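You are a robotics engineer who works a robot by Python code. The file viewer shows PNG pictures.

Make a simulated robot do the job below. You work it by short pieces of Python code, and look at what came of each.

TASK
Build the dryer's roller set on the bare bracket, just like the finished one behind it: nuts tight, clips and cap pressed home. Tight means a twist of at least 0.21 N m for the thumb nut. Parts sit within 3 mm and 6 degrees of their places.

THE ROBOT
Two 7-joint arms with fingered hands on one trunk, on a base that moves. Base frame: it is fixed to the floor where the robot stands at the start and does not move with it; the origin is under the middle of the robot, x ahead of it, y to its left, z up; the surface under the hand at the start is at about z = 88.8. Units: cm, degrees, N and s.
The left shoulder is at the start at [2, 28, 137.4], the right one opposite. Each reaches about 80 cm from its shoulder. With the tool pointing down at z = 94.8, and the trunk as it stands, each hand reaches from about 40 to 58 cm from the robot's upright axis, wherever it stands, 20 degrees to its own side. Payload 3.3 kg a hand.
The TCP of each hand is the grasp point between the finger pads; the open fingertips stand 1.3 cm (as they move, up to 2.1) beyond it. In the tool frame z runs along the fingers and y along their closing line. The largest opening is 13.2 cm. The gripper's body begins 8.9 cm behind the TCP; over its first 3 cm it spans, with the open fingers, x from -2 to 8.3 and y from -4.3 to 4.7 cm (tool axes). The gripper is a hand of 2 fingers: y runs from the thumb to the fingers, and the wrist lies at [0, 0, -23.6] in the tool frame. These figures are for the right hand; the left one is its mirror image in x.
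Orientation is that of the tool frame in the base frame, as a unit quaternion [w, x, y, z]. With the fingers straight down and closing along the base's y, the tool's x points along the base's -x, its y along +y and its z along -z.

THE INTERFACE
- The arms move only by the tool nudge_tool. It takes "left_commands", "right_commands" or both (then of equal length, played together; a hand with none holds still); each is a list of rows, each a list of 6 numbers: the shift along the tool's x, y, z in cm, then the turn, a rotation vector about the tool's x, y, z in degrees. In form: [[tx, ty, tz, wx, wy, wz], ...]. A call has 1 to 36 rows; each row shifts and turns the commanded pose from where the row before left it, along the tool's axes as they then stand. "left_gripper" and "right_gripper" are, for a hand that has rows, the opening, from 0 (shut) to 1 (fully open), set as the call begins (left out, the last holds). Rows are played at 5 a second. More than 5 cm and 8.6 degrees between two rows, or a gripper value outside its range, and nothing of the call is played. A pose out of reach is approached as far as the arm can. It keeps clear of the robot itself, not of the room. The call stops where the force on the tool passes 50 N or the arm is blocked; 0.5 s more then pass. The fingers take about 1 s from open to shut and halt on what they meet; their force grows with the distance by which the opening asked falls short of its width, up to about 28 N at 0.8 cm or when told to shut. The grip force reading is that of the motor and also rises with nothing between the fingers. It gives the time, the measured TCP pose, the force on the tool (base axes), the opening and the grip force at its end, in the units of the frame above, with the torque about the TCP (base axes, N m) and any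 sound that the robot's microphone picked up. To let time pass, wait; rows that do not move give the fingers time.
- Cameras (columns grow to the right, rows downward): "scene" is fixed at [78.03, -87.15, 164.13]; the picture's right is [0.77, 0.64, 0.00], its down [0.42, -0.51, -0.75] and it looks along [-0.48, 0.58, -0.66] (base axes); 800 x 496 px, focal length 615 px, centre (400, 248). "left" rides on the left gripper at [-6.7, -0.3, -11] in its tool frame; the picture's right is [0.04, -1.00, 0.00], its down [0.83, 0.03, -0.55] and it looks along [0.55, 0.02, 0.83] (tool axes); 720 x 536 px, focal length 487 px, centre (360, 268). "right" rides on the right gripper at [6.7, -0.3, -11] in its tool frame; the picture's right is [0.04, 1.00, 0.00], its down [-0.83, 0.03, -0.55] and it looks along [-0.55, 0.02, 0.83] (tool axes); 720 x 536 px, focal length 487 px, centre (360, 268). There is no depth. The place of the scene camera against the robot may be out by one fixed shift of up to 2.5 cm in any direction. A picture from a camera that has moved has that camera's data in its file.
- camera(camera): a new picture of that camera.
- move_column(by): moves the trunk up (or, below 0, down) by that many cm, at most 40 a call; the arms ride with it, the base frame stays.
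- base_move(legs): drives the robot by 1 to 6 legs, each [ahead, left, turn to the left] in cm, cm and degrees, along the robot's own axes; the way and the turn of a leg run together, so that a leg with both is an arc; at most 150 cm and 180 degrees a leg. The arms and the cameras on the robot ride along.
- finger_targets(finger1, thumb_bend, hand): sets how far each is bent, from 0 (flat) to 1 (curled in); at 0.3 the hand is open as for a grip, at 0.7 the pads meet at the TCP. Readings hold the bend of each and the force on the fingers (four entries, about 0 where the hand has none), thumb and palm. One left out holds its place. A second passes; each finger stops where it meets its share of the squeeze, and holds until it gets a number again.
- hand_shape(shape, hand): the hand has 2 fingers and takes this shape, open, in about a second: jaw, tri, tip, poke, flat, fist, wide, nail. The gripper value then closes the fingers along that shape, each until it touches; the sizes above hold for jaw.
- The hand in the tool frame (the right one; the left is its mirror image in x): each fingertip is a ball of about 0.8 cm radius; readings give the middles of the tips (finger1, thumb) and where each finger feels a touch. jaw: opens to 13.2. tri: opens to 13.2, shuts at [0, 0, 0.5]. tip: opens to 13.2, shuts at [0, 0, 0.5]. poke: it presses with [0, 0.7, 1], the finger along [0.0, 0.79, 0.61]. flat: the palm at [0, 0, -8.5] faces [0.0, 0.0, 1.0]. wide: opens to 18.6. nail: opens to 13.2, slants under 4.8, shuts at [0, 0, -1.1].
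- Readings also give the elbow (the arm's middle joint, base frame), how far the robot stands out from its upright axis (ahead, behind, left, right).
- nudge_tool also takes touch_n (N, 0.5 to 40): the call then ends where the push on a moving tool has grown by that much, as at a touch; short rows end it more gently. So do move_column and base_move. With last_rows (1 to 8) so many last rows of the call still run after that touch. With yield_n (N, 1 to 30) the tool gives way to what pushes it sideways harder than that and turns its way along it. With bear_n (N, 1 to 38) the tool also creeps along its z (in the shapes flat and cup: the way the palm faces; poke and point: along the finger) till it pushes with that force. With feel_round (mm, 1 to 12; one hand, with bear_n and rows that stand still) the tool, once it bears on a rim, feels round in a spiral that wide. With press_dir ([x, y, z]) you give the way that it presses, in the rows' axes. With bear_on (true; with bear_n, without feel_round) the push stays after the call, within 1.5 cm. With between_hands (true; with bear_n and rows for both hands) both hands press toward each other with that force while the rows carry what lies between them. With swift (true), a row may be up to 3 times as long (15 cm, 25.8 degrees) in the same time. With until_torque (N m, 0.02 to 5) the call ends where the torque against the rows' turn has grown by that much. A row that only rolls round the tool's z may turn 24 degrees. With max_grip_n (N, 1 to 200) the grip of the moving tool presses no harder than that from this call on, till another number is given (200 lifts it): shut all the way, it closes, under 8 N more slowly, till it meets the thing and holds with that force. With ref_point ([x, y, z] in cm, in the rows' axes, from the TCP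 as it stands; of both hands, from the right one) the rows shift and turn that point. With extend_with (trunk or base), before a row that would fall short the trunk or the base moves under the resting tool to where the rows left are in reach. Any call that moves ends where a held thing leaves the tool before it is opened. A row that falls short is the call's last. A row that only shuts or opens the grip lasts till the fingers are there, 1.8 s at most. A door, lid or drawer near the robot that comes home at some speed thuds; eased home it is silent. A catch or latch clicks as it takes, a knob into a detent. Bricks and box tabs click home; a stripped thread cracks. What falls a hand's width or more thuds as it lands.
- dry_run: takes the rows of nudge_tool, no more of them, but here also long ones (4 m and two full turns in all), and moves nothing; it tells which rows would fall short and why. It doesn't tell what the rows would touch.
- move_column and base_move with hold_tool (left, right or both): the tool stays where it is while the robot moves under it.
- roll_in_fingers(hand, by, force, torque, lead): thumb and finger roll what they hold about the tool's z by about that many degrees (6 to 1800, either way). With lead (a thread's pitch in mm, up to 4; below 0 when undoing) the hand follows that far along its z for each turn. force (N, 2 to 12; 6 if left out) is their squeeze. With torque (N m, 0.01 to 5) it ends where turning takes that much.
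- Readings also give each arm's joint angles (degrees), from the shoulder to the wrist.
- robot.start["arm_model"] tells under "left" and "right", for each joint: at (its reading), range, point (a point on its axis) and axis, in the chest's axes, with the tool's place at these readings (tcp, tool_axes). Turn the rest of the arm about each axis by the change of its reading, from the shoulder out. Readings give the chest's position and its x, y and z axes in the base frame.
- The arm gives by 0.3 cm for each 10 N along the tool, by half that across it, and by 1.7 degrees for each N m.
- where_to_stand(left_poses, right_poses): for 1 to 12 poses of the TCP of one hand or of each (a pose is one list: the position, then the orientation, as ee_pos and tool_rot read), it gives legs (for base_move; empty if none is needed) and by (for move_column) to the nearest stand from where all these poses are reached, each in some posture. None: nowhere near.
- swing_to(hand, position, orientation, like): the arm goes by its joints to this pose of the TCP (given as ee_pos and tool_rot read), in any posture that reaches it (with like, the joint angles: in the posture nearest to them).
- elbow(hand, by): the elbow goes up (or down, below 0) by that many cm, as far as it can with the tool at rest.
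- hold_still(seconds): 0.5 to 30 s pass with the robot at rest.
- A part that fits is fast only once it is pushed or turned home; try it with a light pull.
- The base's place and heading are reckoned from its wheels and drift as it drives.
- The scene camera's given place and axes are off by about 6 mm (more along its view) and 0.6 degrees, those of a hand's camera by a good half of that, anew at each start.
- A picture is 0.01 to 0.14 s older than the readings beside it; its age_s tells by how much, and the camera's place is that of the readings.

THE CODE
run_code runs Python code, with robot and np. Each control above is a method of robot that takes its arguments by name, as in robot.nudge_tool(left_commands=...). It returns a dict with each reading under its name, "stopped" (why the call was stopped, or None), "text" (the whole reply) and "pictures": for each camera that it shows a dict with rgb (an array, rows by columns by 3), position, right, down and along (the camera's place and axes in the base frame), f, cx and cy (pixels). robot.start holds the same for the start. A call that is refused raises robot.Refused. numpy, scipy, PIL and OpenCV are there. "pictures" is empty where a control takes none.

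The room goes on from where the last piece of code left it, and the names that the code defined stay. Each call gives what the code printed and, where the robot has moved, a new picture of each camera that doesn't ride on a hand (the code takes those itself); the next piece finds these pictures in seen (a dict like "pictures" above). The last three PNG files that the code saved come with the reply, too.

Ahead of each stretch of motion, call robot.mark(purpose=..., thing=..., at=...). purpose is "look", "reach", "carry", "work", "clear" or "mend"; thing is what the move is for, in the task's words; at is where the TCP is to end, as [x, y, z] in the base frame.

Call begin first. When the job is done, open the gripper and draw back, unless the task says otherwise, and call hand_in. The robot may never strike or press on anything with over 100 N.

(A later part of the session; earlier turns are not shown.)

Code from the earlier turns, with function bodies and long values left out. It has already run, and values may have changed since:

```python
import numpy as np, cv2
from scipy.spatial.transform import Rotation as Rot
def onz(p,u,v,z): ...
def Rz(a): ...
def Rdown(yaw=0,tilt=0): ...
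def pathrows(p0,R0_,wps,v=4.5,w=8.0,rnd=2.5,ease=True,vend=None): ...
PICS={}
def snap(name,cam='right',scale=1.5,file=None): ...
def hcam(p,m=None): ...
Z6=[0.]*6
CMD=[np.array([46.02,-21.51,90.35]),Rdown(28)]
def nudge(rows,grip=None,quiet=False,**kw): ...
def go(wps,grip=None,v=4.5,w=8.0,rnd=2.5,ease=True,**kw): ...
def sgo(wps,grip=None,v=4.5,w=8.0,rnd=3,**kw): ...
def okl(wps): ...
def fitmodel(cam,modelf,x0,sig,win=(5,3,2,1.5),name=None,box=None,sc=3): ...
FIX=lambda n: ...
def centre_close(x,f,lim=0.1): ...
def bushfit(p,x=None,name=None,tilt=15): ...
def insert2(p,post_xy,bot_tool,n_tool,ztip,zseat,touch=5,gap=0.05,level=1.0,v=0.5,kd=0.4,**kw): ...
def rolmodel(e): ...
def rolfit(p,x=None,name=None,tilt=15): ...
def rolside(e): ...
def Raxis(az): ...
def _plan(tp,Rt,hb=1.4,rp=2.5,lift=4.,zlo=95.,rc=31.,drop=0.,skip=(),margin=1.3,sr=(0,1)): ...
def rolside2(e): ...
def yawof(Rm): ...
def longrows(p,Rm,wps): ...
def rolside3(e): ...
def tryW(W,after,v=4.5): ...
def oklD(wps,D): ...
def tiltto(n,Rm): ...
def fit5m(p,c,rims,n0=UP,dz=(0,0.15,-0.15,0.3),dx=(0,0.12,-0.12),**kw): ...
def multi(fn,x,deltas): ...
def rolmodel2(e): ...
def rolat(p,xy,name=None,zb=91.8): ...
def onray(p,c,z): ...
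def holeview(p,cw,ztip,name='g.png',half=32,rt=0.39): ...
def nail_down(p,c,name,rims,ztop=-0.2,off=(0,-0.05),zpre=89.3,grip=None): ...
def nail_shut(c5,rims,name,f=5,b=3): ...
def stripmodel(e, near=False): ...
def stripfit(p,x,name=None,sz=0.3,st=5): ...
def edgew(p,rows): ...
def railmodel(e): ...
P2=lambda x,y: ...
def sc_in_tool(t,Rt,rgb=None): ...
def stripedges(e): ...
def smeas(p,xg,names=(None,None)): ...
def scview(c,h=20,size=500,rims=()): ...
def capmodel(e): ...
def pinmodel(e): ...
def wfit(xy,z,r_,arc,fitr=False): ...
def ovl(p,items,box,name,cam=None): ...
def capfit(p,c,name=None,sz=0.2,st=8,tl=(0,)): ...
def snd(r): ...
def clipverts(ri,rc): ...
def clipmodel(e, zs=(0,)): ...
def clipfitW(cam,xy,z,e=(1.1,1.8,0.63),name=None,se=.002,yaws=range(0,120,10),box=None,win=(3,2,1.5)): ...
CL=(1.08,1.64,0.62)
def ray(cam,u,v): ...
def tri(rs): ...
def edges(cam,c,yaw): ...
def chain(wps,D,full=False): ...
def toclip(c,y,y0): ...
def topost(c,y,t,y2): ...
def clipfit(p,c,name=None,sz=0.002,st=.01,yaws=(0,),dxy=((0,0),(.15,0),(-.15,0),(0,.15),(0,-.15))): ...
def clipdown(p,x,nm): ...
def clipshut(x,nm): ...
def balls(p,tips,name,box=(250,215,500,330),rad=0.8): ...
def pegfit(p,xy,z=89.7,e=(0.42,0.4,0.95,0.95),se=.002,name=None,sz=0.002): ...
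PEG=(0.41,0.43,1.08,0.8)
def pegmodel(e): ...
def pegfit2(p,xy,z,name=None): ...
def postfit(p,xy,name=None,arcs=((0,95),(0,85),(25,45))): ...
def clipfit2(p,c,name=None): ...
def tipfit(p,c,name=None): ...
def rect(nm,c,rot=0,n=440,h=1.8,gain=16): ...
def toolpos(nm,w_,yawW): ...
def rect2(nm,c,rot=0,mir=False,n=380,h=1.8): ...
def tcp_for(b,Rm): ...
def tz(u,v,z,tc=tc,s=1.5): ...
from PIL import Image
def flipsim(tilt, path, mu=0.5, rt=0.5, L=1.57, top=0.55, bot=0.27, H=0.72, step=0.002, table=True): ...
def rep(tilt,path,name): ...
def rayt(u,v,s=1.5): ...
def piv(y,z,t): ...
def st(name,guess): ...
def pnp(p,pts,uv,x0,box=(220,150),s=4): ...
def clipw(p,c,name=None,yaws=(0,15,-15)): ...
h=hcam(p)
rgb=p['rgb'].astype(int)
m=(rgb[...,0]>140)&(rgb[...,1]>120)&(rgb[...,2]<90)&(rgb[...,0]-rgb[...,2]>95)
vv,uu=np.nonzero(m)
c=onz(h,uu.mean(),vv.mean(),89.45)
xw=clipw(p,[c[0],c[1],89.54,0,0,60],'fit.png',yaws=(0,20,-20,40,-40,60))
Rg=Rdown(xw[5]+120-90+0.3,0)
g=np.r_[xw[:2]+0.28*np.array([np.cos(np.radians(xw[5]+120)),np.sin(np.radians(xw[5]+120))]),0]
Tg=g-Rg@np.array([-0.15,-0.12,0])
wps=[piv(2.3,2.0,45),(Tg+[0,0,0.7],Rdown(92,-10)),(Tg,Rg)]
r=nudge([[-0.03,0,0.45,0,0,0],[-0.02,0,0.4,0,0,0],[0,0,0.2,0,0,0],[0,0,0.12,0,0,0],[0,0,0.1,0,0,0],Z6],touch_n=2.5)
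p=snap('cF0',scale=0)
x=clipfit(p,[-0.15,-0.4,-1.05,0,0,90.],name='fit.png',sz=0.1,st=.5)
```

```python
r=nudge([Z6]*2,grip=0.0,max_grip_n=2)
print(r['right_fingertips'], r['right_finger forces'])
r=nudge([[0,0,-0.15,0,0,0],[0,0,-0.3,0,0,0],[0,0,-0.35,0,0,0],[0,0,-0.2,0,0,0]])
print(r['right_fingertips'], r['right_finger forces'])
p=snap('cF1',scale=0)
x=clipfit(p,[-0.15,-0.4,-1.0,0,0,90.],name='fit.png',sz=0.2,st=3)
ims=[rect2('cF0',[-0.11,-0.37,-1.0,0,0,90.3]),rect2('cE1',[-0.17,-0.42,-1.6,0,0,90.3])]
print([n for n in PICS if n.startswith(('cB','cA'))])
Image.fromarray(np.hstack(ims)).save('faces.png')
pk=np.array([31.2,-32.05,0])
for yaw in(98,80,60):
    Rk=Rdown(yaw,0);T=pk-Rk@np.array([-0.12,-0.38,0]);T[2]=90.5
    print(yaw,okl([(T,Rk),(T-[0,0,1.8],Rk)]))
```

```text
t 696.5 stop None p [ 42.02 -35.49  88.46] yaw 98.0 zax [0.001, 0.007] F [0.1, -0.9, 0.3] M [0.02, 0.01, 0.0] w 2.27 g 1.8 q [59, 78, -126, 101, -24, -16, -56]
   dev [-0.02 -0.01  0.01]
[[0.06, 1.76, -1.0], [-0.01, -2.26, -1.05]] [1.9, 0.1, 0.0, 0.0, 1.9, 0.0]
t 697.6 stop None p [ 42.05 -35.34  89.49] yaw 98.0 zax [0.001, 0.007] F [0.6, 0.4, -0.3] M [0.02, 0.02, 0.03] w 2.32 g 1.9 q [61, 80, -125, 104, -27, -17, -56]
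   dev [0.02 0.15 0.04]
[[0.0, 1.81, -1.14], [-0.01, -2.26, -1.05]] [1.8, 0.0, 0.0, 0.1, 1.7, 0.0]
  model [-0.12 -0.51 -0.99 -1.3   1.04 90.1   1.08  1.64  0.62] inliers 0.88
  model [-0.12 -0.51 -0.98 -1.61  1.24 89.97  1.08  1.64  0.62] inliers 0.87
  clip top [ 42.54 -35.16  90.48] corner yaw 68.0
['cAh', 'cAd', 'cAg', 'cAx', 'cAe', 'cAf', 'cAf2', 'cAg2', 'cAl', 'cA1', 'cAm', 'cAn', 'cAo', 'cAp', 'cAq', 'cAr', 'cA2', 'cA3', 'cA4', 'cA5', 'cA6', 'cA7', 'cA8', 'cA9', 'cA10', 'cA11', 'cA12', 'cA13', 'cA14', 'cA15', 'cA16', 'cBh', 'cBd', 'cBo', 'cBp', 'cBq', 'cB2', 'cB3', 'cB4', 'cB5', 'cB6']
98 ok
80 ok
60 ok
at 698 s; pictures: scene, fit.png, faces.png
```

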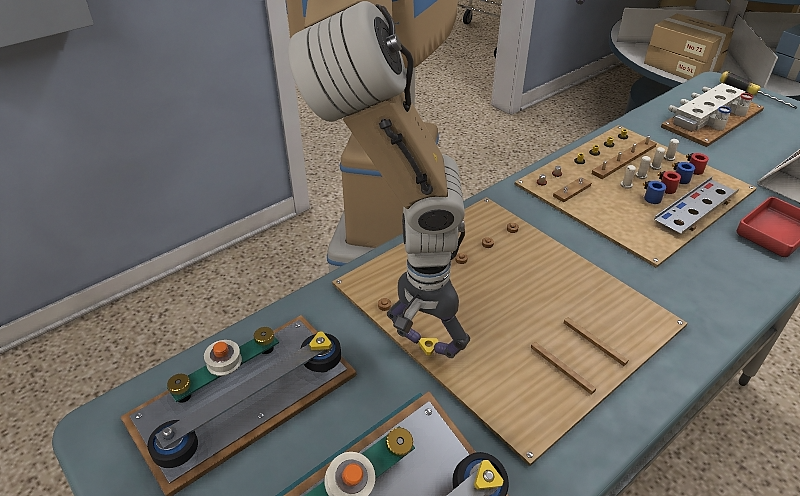

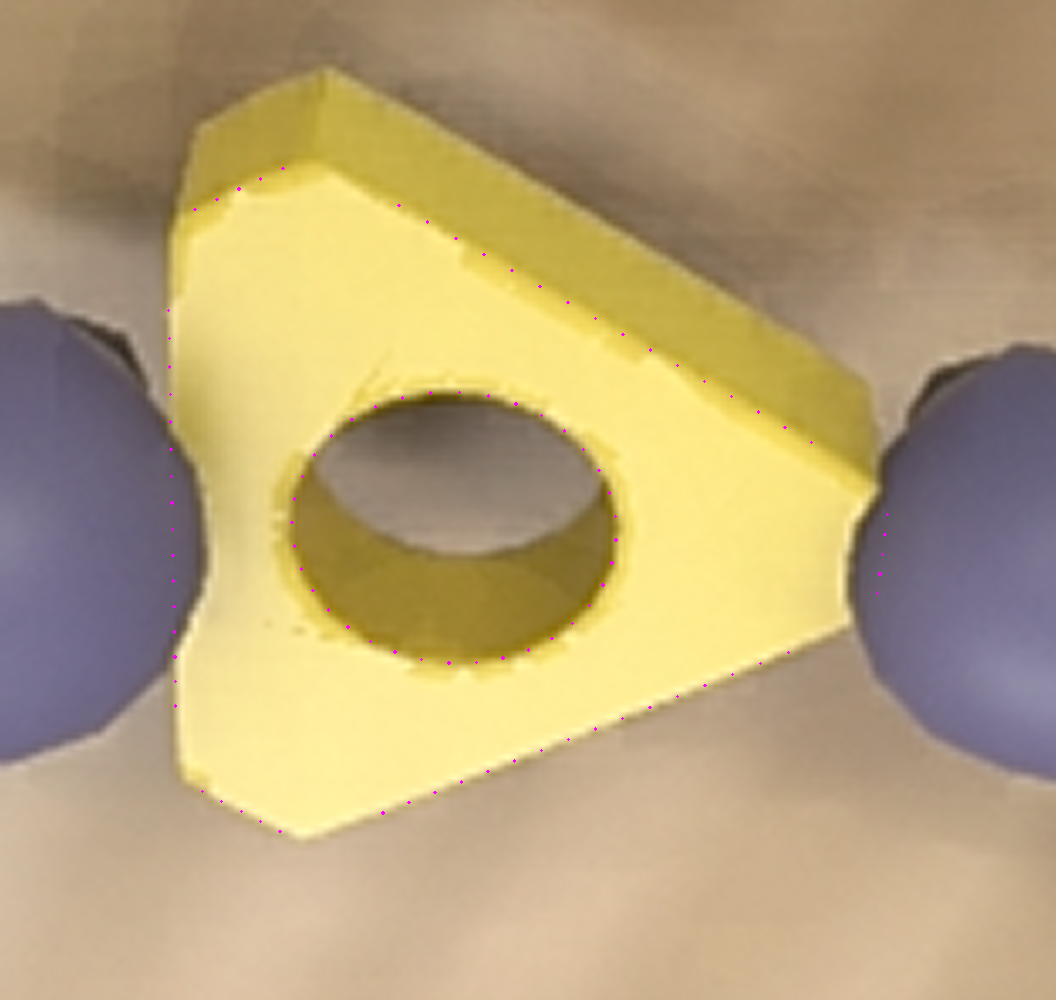

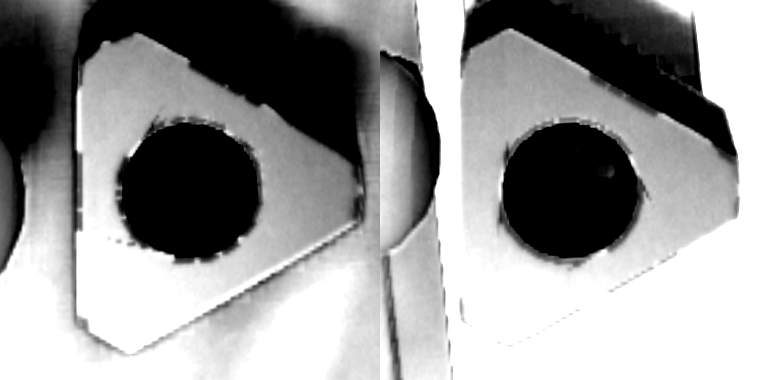

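```python
Rk=Rdown(72,0);T=pk-Rk@np.array([-0.12,-0.5,0]);T[2]=90.35
robot.mark(purpose='mend',thing='right clip',at=[round(T[0],1),round(T[1],1),89.0])
r=sgo([(CMD[0]+[-2,0.6,1.0],Rdown(93,0)),(T+[0.5,-0.15,0.2],Rdown(73,0)),(T,Rk)],v=1.3,w=3.5,rnd=1.0)
print(r['right_fingertips'], r['right_finger forces'])
p=snap('cF2',scale=1.5)
x=clipfit(p,[-0.15,-0.45,-1.0,0,0,90.],sz=0.2,st=3)
print(PEG)
```

```text
t 700.1 stop None p [ 30.73 -32.17  90.39] yaw 72.0 zax [-0.002, -0.001] F [-0.8, 0.2, 0.3] M [-0.03, 0.0, 0.01] w 2.32 g 2.2 q [45, 81, -124, 123, -14, -39, -30]
   dev [ 0.04 -0.16  0.04]
[[0.0, 1.81, -1.14], [-0.01, -2.26, -1.05]] [1.7, 0.1, 0.0, 0.0, 1.6, 0.0]
  model [-0.13 -0.51 -0.96 -1.67  1.41 89.97  1.08  1.64  0.62] inliers 0.88
  clip top [ 31.26 -32.21  91.35] corner yaw 42.0
(0.41, 0.43, 1.08, 0.8)
at 700 s; pictures: scene, cF2.png
```

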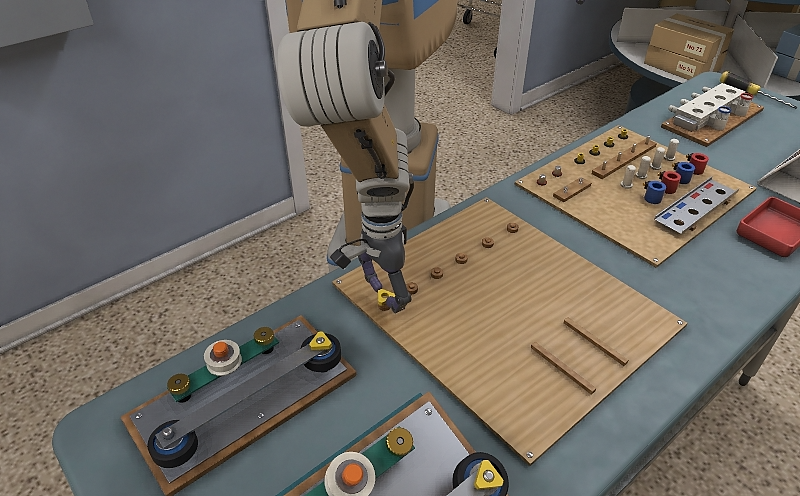

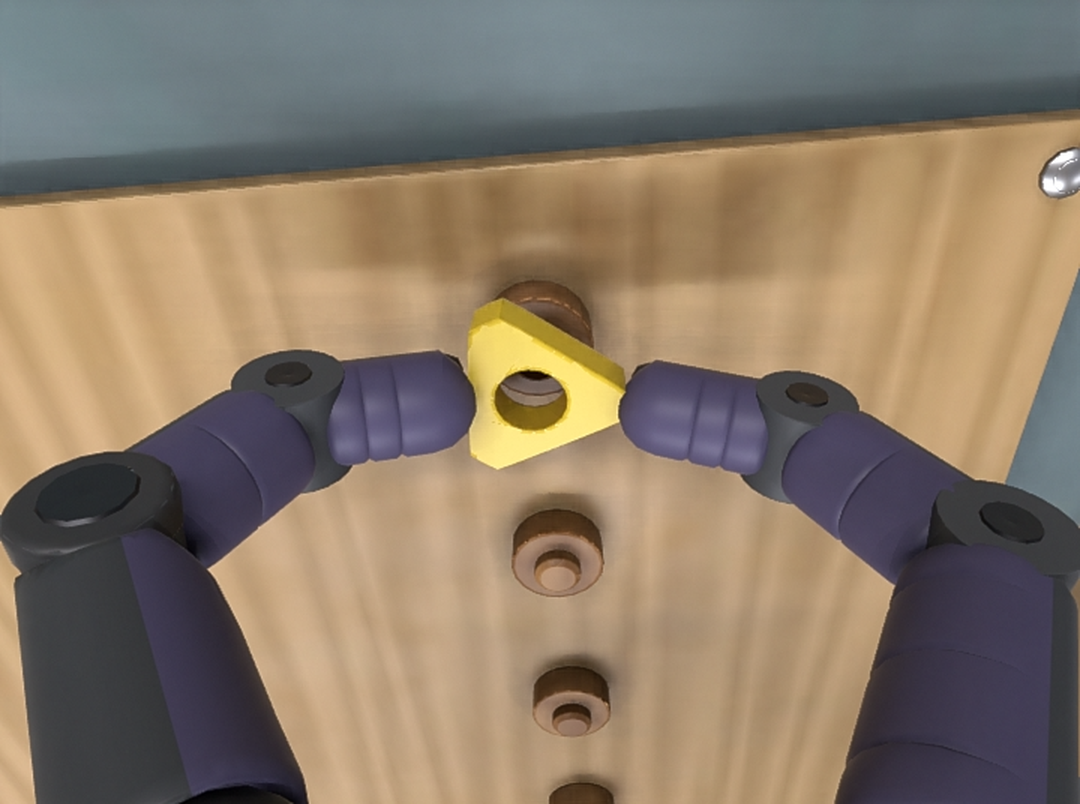

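```python
xp=pegfit2(p,pk,89.55,'fit.png');print(xp[:3],x[:3])
hb=x[:3]+Rot.from_rotvec(np.radians(x[3:6])).apply([0,0,0.82]);print('hole bottom',hb,'shift',xp[:3]-hb)
```

```text
model [-0.11 -0.42  0.84  0.   -0.    0.  ] inliers 0.92
  model [-0.11 -0.42  0.84  0.   -0.    0.  ] inliers 0.92
[-0.11 -0.42  0.84] [-0.13 -0.51 -0.96]
hole bottom [-0.13 -0.48 -0.14] shift [0.02 0.07 0.97]
at 700 s; pictures: fit.png
```

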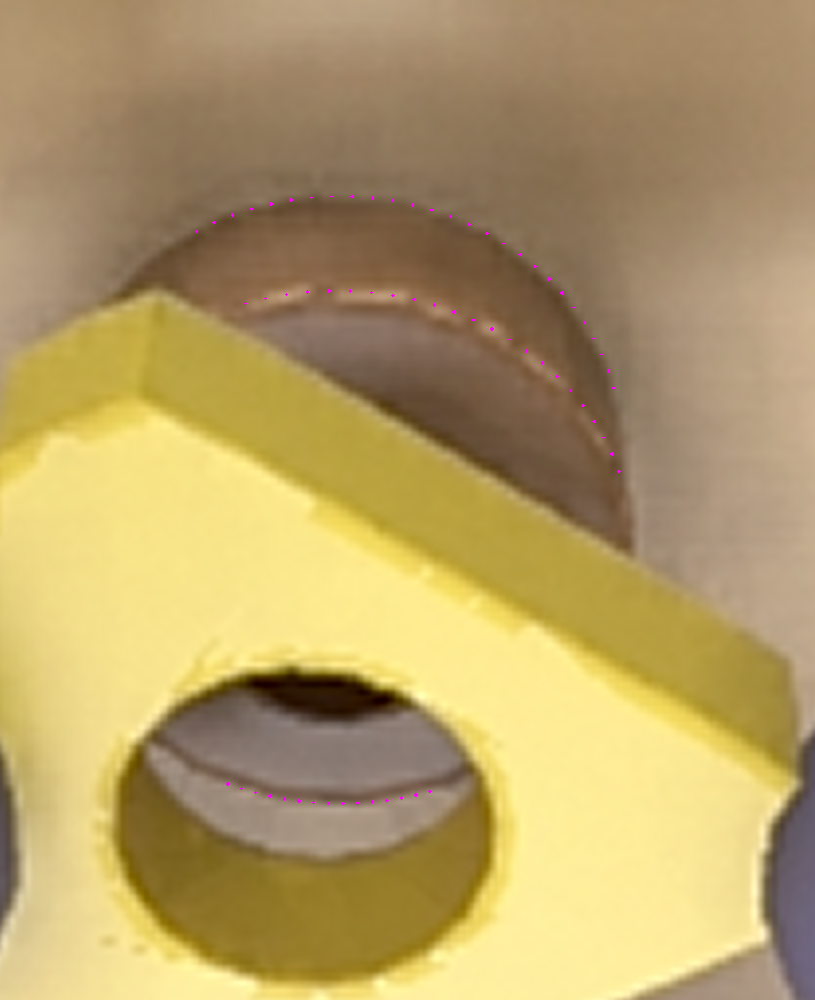

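```python
r=nudge([[0.02,0.03,0.3,0,0,0],[0,0,0.35,0,0,0],[0,0,0.25,0,0,0],[0,0,0.15,0,0,0],[0,0,0.15,0,0,0],[0,0,0.12,0,0,0],Z6],touch_n=8)
print(r['right_fingertips'], r['right_finger forces'])
p=snap('cF3',scale=0)
x=clipfit(p,[-0.15,-0.45,-1.3,0,0,90.],name='fit.png',sz=0.2,st=3)
```

```text
t 701.9 stop None p [ 30.72 -32.1   89.17] yaw 72.0 zax [0.0, 0.0] F [0.3, 0.3, 3.6] M [-0.02, -0.05, 0.03] w 2.38 g 1.9 q [44, 78, -125, 120, -12, -38, -30]
   dev [ 0.06 -0.04  0.13]
[[0.0, 1.81, -1.14], [-0.01, -2.22, -1.23]] [2.4, 0.0, 0.0, 0.0, 2.5, 0.0]
  model [-0.07 -0.5  -1.26 -0.17  0.23 89.58  1.08  1.64  0.62] inliers 0.92
  model [-0.07 -0.5  -1.25 -0.23  0.22 89.57  1.08  1.64  0.62] inliers 0.92
  clip top [ 31.22 -32.19  90.43] corner yaw 42.4
at 702 s; pictures: scene, fit.png
```

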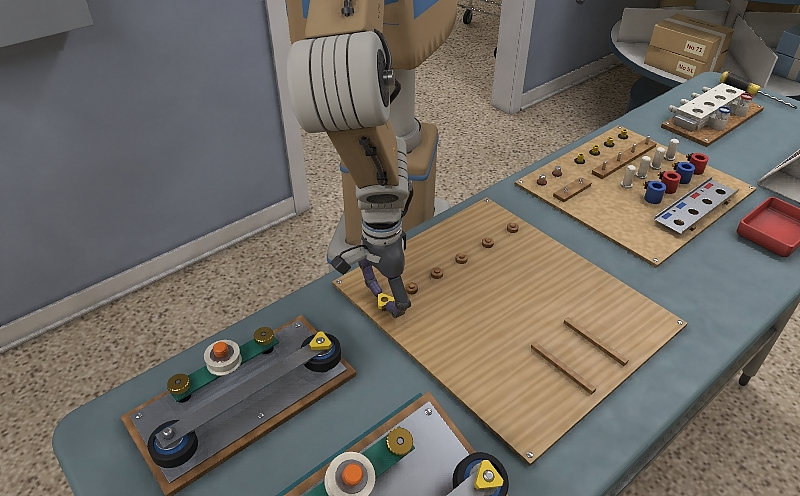

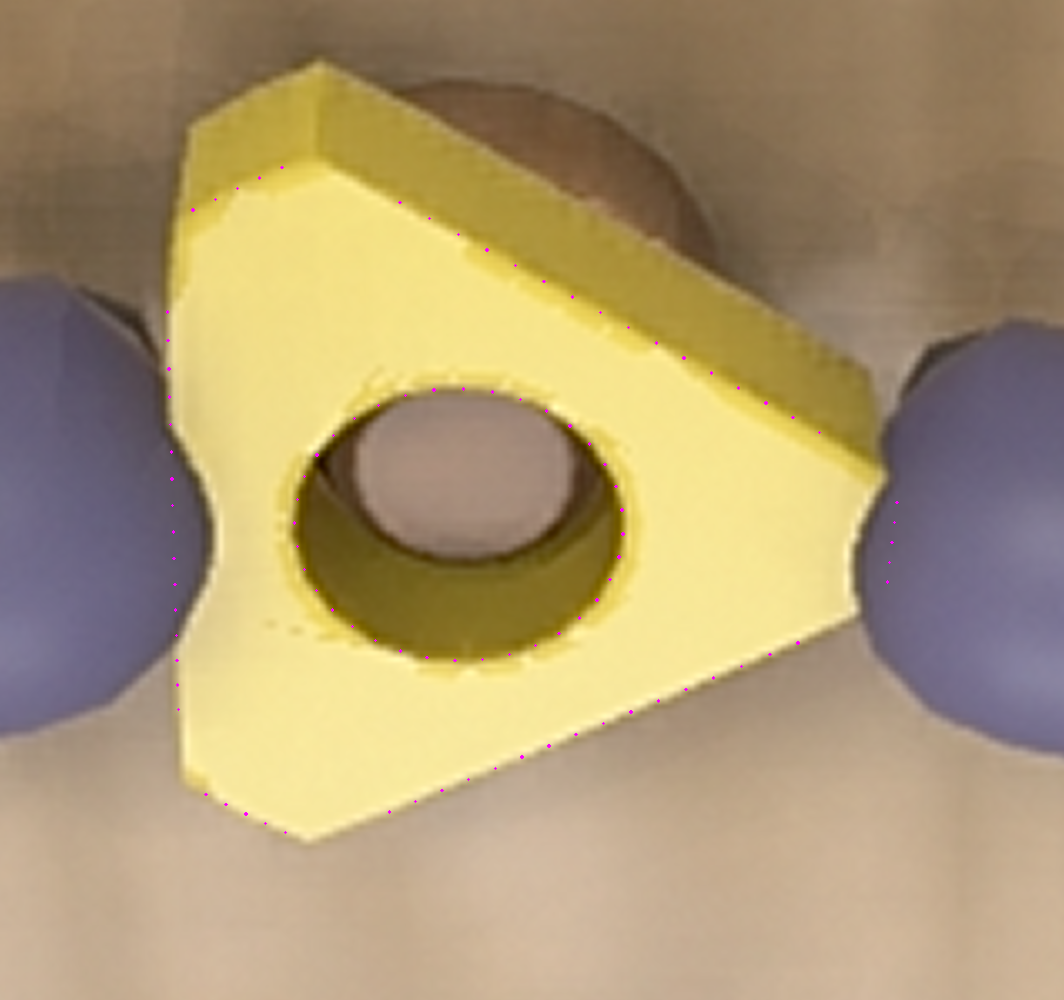

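```python
r=nudge([[0,0,0.1,0,0,0],[0,0,0.1,0,0,0],Z6,[0,0,-0.3,0,0,0],[0,0,-0.5,0,0,0],[0,0,-0.6,0,0,0],[0,0,-0.3,0,0,0]])
print(r['right_fingertips'], r['right_finger forces'])
p=snap('cF4',scale=0)
x=clipfit(p,[-0.12,-0.45,-1.35,0,0,90.],name='fit.png',sz=0.2,st=3)
for n in('cBq','cB2','cB3','cB4','cA2','cA3','cA4'):
    print(n,PICS[n]['tcp'][0]);xx=clipfit(PICS[n],[-0.12,-0.45,-1.3,0,0,90.],sz=0.3,st=3)
```

```text
t 703.7 stop None p [ 30.55 -32.11  90.61] yaw 72.0 zax [-0.002, -0.001] F [0.3, -0.1, 0.0] M [0.03, 0.0, 0.0] w 2.35 g 2.3 q [45, 81, -124, 124, -14, -39, -30]
   dev [-0.13 -0.04  0.04]
[[0.0, 1.81, -1.14], [-0.03, -2.2, -0.98]] [1.9, 0.0, 0.0, 0.0, 1.9, 0.1]
  model [-0.04 -0.49 -1.28 -0.09 -0.04 89.14  1.08  1.64  0.62] inliers 0.89
  model [-0.05 -0.49 -1.26 -0.2  -0.17 89.05  1.08  1.64  0.62] inliers 0.89
  clip top [ 31.03 -32.22  91.89] corner yaw 42.9
cBq [ 33.07 -20.24  88.85]
  model [-0.15 -0.42 -1.42 -0.26 -0.38 89.8   1.08  1.64  0.62] inliers 0.92
  clip top [ 33.5  -20.37  90.27] corner yaw 23.8
cB2 [ 32.21 -47.84  96.24]
  model [-0.11 -0.41 -1.33 -0.05 -0.38 89.42  1.08  1.64  0.62] inliers 0.88
  clip top [ 32.58 -48.04  97.57] corner yaw 17.8
cB3 [ 32.39 -47.87  95.61]
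  model [-0.11 -0.41 -1.32 -0.04 -0.61 89.66  1.08  1.64  0.62] inliers 0.89
  clip top [ 32.76 -48.06  96.93] corner yaw 17.5
cB4 [ 32.13 -47.96  94.38]
  model [-0.24 -0.46 -1.28  2.43 -0.63 91.45  1.08  1.64  0.62] inliers 0.86
  clip top [ 32.63 -48.09  95.66] corner yaw 15.7
cA2 [ 27.88 -70.65  96.49]
  model [-0.16 -0.47 -1.31 -0.33 -0.25 90.79  1.08  1.64  0.62] inliers 0.89
  clip top [ 28.34 -70.84  97.8 ] corner yaw 18.5
cA3 [ 27.86 -70.21  95.54]
  model [-0.16 -0.47 -1.31 -0.2  -0.08 90.57  1.08  1.64  0.62] inliers 0.87
  clip top [ 28.32 -70.39  96.85] corner yaw 18.8
cA4 [ 27.71 -70.39  94.43]
  model [-0.17 -0.5  -1.27  1.46  1.24 90.97  1.08  1.64  0.62] inliers 0.89
  clip top [ 28.19 -70.59  95.71] corner yaw 18.3
at 704 s; pictures: scene, fit.png
```

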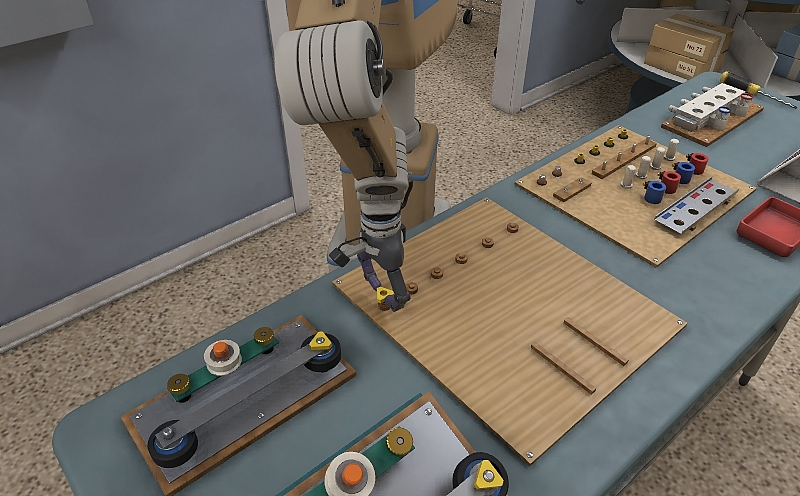

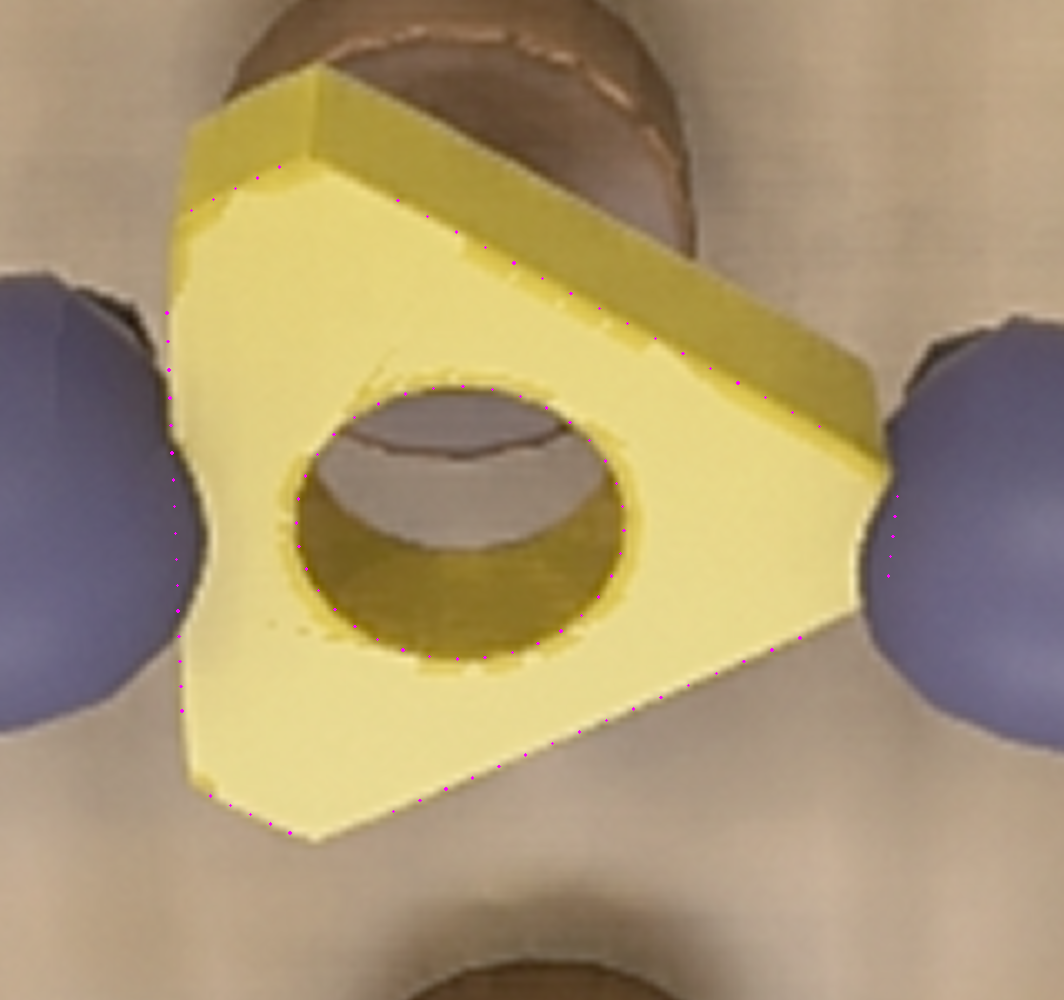

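```python
Rf=Rdown(48.0,0)
Tf=np.array([28.30,-70.62,0])-Rf@np.array([-0.06,-0.49,0]);Tf[2]=96.2
robot.mark(purpose='mend',thing='right clip',at=[round(Tf[0],1),round(Tf[1],1),94.4])
wA=[([35,-37,91.8],Rdown(69,0)),([38.5,-44,94.3],Rdown(64,0)),([38.5,-52,96.6],Rdown(59,0))]
wB=[([33,-62,96.9],Rdown(52,0)),(Tf+[0.5,1.0,0.4],Rf),(Tf,Rf)]
rows=pathrows(CMD[0],CMD[1],wA+wB,2.2,4,3);print(len(rows))
print(robot.dry_run(right_commands=rows)['text'])
```

```text
22
every row is in reach
right fingertips at the last pose, as now bent (base frame): [[26.7, -69.1, 97.3], [29.7, -71.8, 97.3]]
at 704 s; pictures: scene
```

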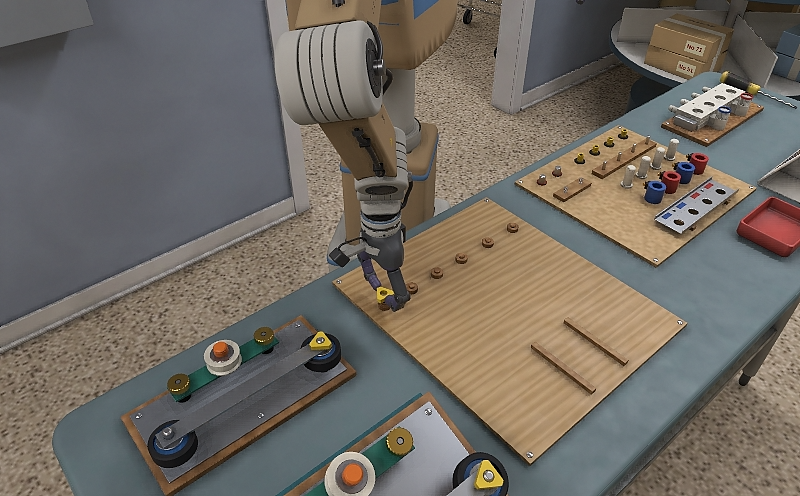

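```python
r=nudge(rows)
print(snd(r),r['right_fingertips'], r['right_finger forces'])
p=snap('cF5',scale=1.5)
x=clipfit(p,[-0.06,-0.48,-1.28,0,0,89.5],name='fit.png',sz=0.2,st=3)
xr=postfit(p,[28.3,-70.6],None)
```

```text
t 709.6 stop None p [ 28.14 -70.36  96.16] yaw 48.2 zax [0.001, -0.002] F [-0.5, 0.4, 0.1] M [-0.05, 0.0, 0.0] w 2.32 g 2.2 q [-47, 68, -86, 19, 56, 34, 17]
   dev [ 0.24 -0.02 -0.04]
[] [[0.0, 1.81, -1.14], [-0.03, -2.2, -0.98]] [1.1, 0.0, 0.0, 0.0, 1.2, 0.0]
  model [-0.01 -0.52 -1.27  0.44 -0.62 88.21  1.08  1.64  0.62] inliers 0.88
  model [-0.01 -0.52 -1.28  0.57 -0.62 88.2   1.08  1.64  0.62] inliers 0.87
  clip top [ 28.54 -70.7   97.43] corner yaw 19.9
  model [-0.01 -0.25  4.25 -0.08 -0.02 -0.  ] inliers 0.96
  roller bottom [ 28.34 -70.53  91.91]
at 710 s; pictures: scene, cF5.png, fit.png
```

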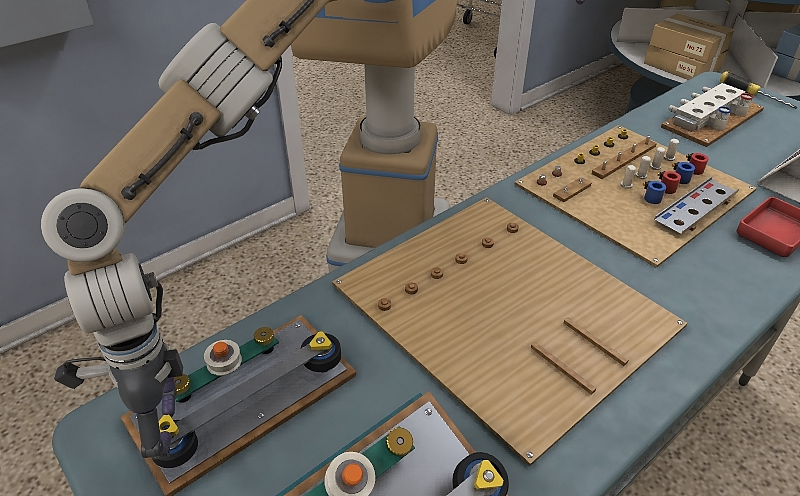

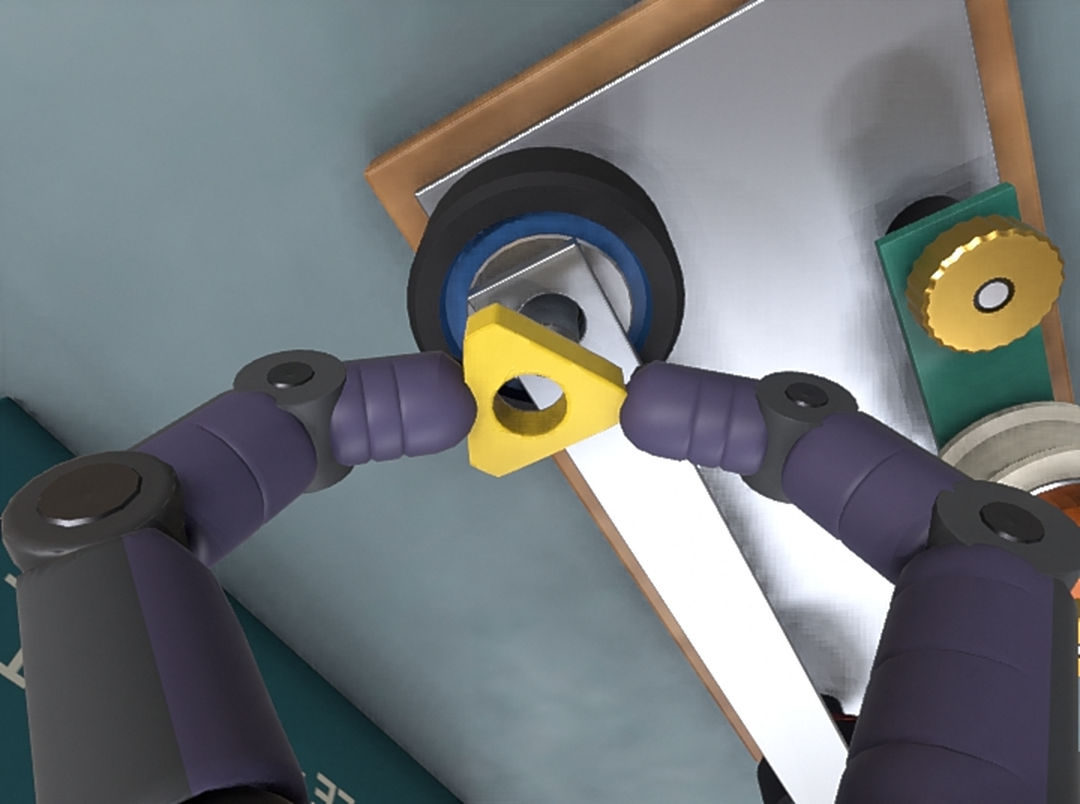

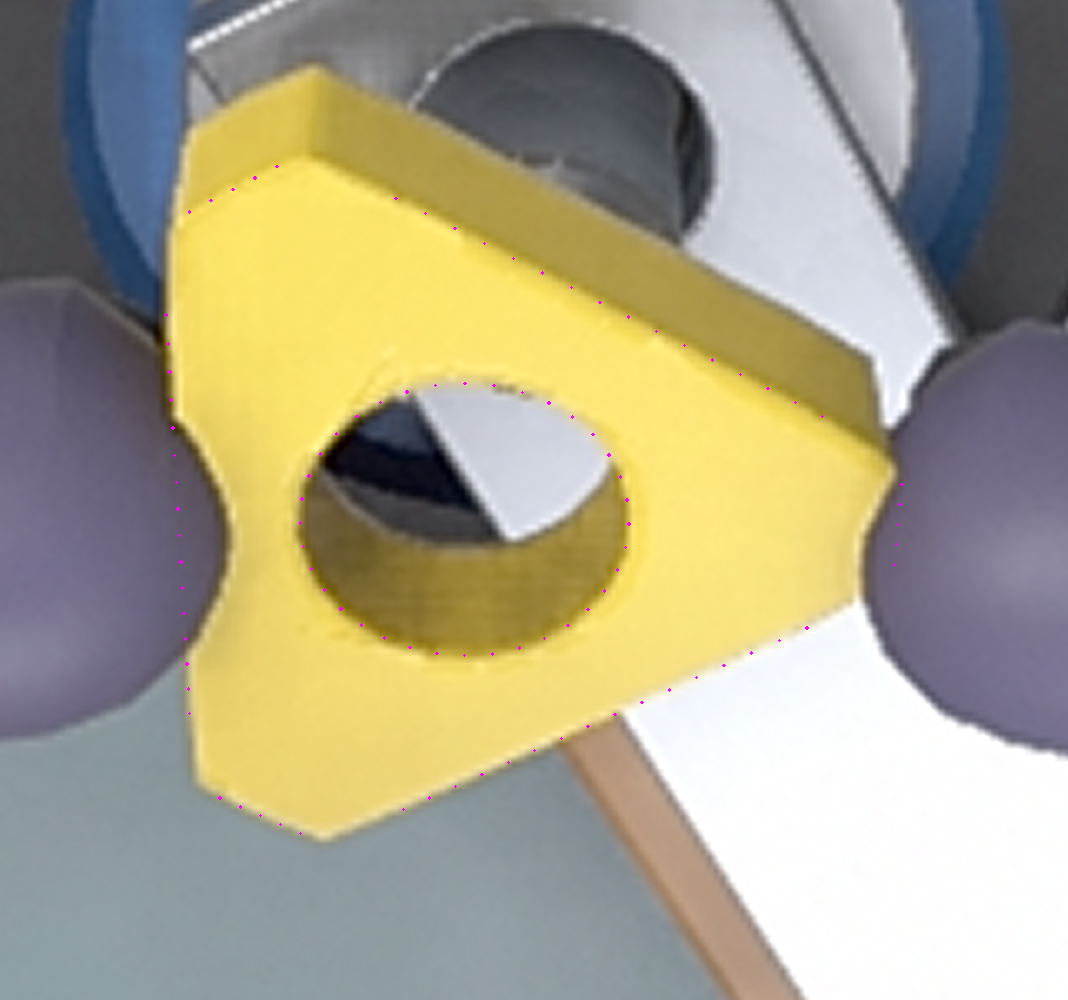

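```python
r=nudge([[0.04,0.15,0.3,0,0,0.8],[0.03,0.14,0.3,0,0,0.7],[0,0.02,0.1,0,0,0]])
p=snap('cF6',scale=0)
x=clipfit(p,[-0.0,-0.52,-1.28,0,0,88.2],name='fit.png',sz=0.2,st=3)
xr=postfit(p,[28.3,-70.6],None)
```

```text
t 710.7 stop None p [ 27.87 -70.16  95.39] yaw 46.8 zax [-0.001, 0.002] F [0.8, -0.3, -0.6] M [-0.05, 0.01, -0.02] w 2.31 g 1.9 q [-46, 67, -85, 19, 54, 34, 17]
   dev [ 0.19  0.03 -0.1 ]
  model [-0.   -0.53 -1.29  0.78 -0.44 88.28  1.08  1.64  0.62] inliers 0.89
  model [-0.   -0.53 -1.29  0.87 -0.53 88.3   1.08  1.64  0.62] inliers 0.89
  clip top [ 28.26 -70.52  96.68] corner yaw 18.5
  model [-0.11 -0.62  3.56  0.13  0.03  0.  ] inliers 1.00
  roller bottom [ 28.39 -70.5   91.83]
at 711 s; pictures: scene, fit.png
```

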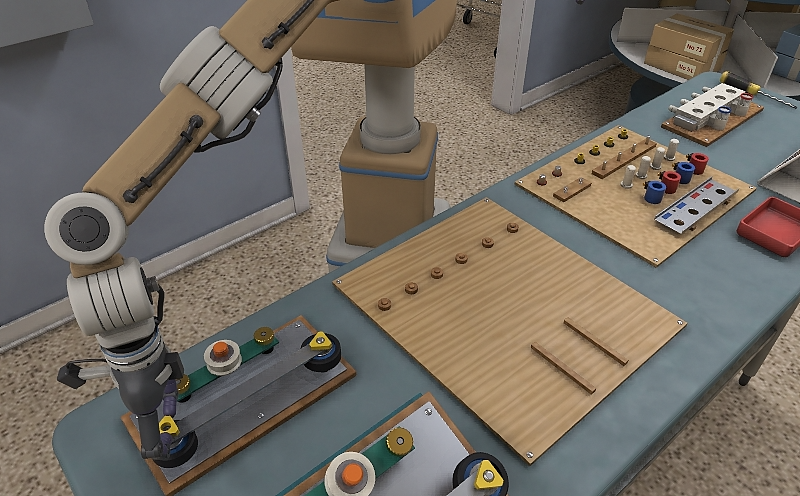

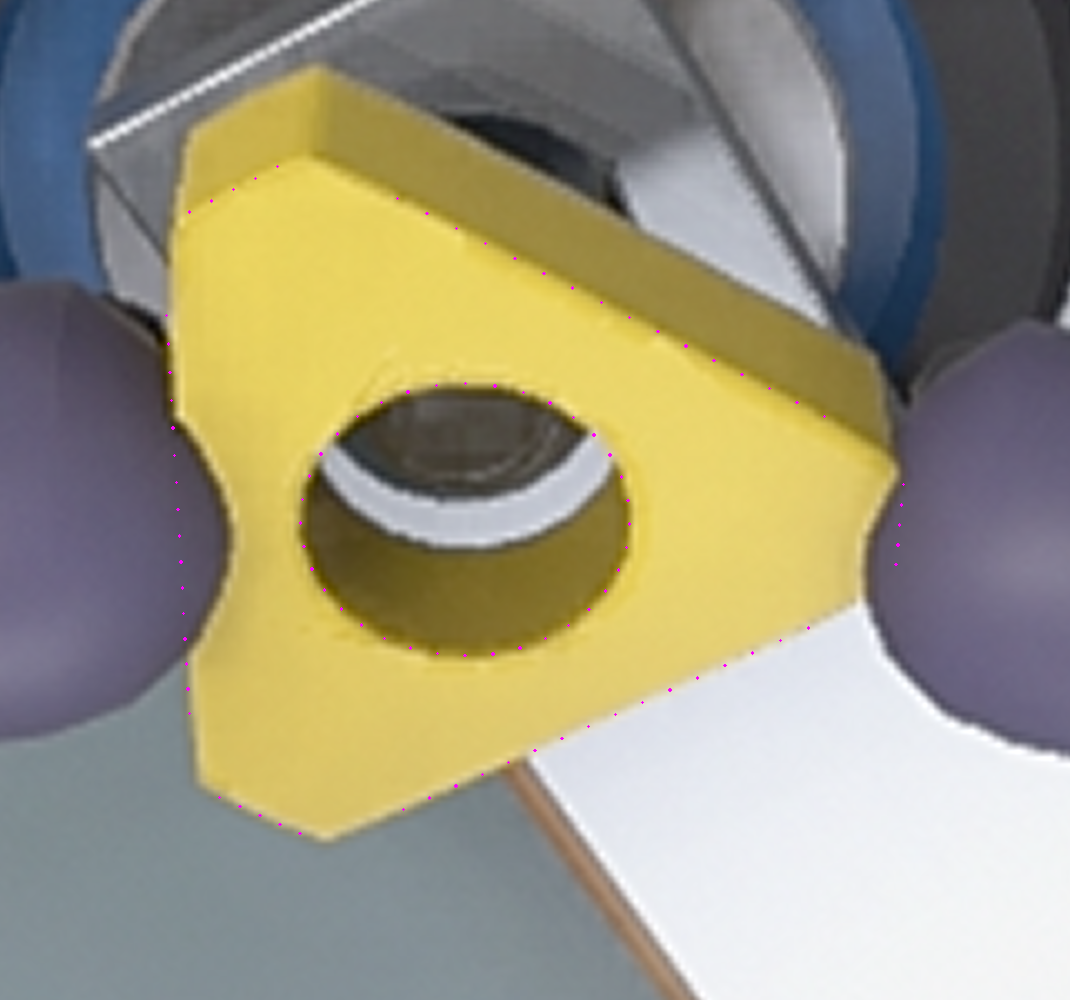

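```python
robot.mark(purpose='mend',thing='right clip',at=[27.85,-70.2,94.3])
r=nudge([[-0.02,-0.03,0.2,0,0,0],[0,0,0.25,0,0,0],[0,0,0.2,0,0,0],[0,0,0.15,0,0,0],[0,0,0.13,0,0,0],[0,0,0.12,0,0,0],Z6,Z6],touch_n=12)
print(snd(r),r['right_fingertips'], r['right_finger forces'])
p=snap('cF7',scale=0)
x=clipfit(p,[-0.0,-0.52,-1.28,0,0,88.2],name='fit.png',sz=0.2,st=3)
xr=postfit(p,[28.3,-70.6],None)
```

```text
t 712.4 stop None p [ 27.96 -70.15  94.58] yaw 46.8 zax [0.0, 0.0] F [1.4, -0.2, 1.4] M [-0.03, 0.02, 0.01] w 2.04 g 1.8 q [-45, 66, -81, 18, 49, 38, 12]
   dev [0.2  0.04 0.17]
[] [[0.03, 1.6, -1.1], [0.02, -2.12, -1.17]] [1.1, 0.0, 0.0, 0.1, 2.8, 0.0]
  model [ 0.17 -0.47 -1.23  3.17 -5.67 77.43  1.08  1.64  0.62] inliers 0.85
  model [ 0.16 -0.47 -1.21  3.81 -6.7  77.48  1.08  1.64  0.62] inliers 0.90
  clip top [ 28.18 -70.6   95.81] corner yaw 29.3
  model [ 0.   -0.54  2.62  0.06  0.02  0.  ] inliers 0.98
  roller bottom [ 28.35 -70.52  91.96]
at 712 s; pictures: scene, fit.png
```

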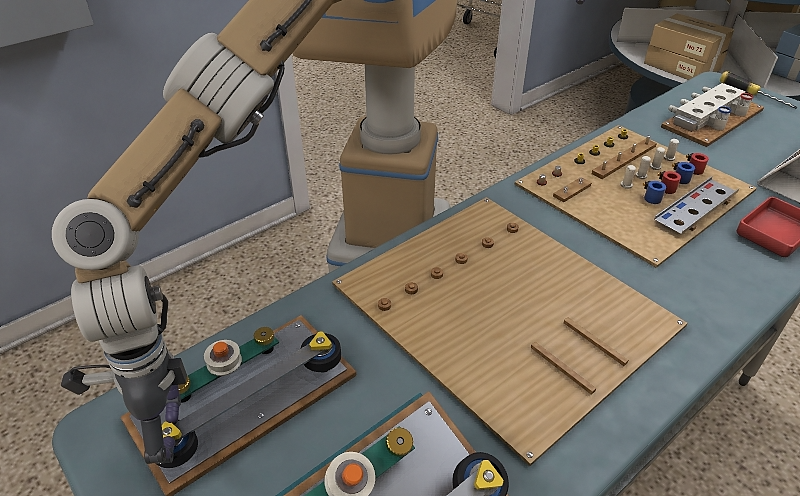

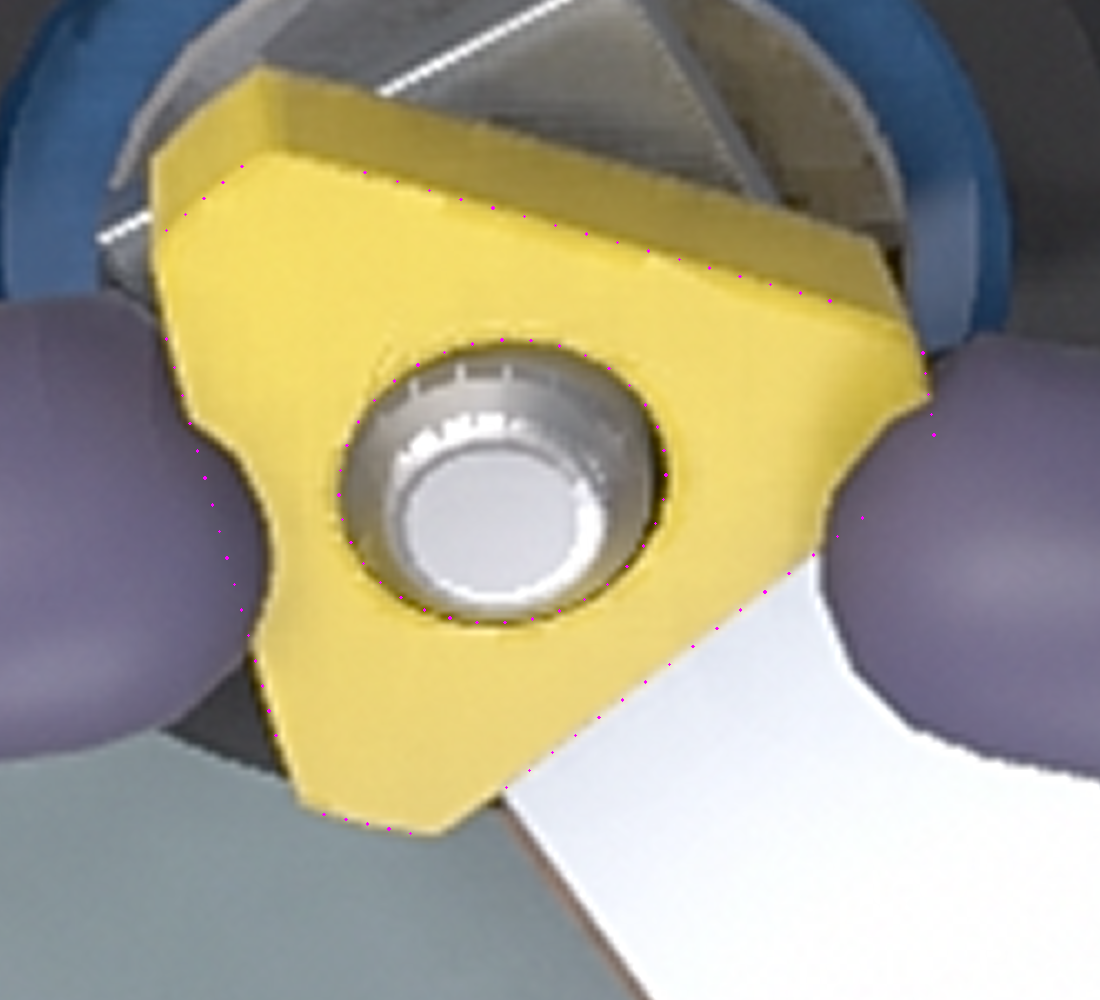

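```python
c=np.array([0.22,-0.47,0]);P0,R0c=CMD[0].copy(),CMD[1].copy();P0[2]=94.58
wps=[(P0+R0c@c-(Rz(a)@R0c)@c,Rz(a)@R0c) for a in (-7,-13.5)]
r=go(wps,w=7,rnd=0.01)
print(snd(r), r['right_fingertips'], r['right_finger forces'])
p=snap('cF8',scale=0)
x=clipfit(p,[0.15,-0.47,-1.23,0,0,77],name='fit.png',sz=0.2,st=5,yaws=(0,-8,8))
xr=postfit(p,[28.3,-70.6],None)
```

```text
t 713.8 stop None p [ 28.01 -70.23  94.55] yaw 33.1 zax [0.004, 0.001] F [2.5, 0.0, -1.9] M [0.01, 0.04, 0.05] w 1.96 g 1.9 q [-46, 68, -80, 22, 49, 37, 24]
   dev [ 0.08 -0.08 -0.03]
[] [[0.03, 1.6, -1.1], [0.0, -2.08, -1.04]] [1.2, 0.0, 0.0, 0.1, 2.8, 0.1]
  model [ 0.11 -0.47 -1.12  4.18 -3.29 75.99  1.08  1.64  0.62] inliers 0.92
  model [ 0.1  -0.47 -1.11  4.36 -3.68 76.08  1.08  1.64  0.62] inliers 0.92
  clip top [ 28.17 -70.68  95.67] corner yaw 17.1
  model [-0.05 -0.52  2.75  0.02  0.2  -0.  ] inliers 0.99
  roller bottom [ 28.34 -70.63  91.8 ]
at 714 s; pictures: scene, fit.png
```

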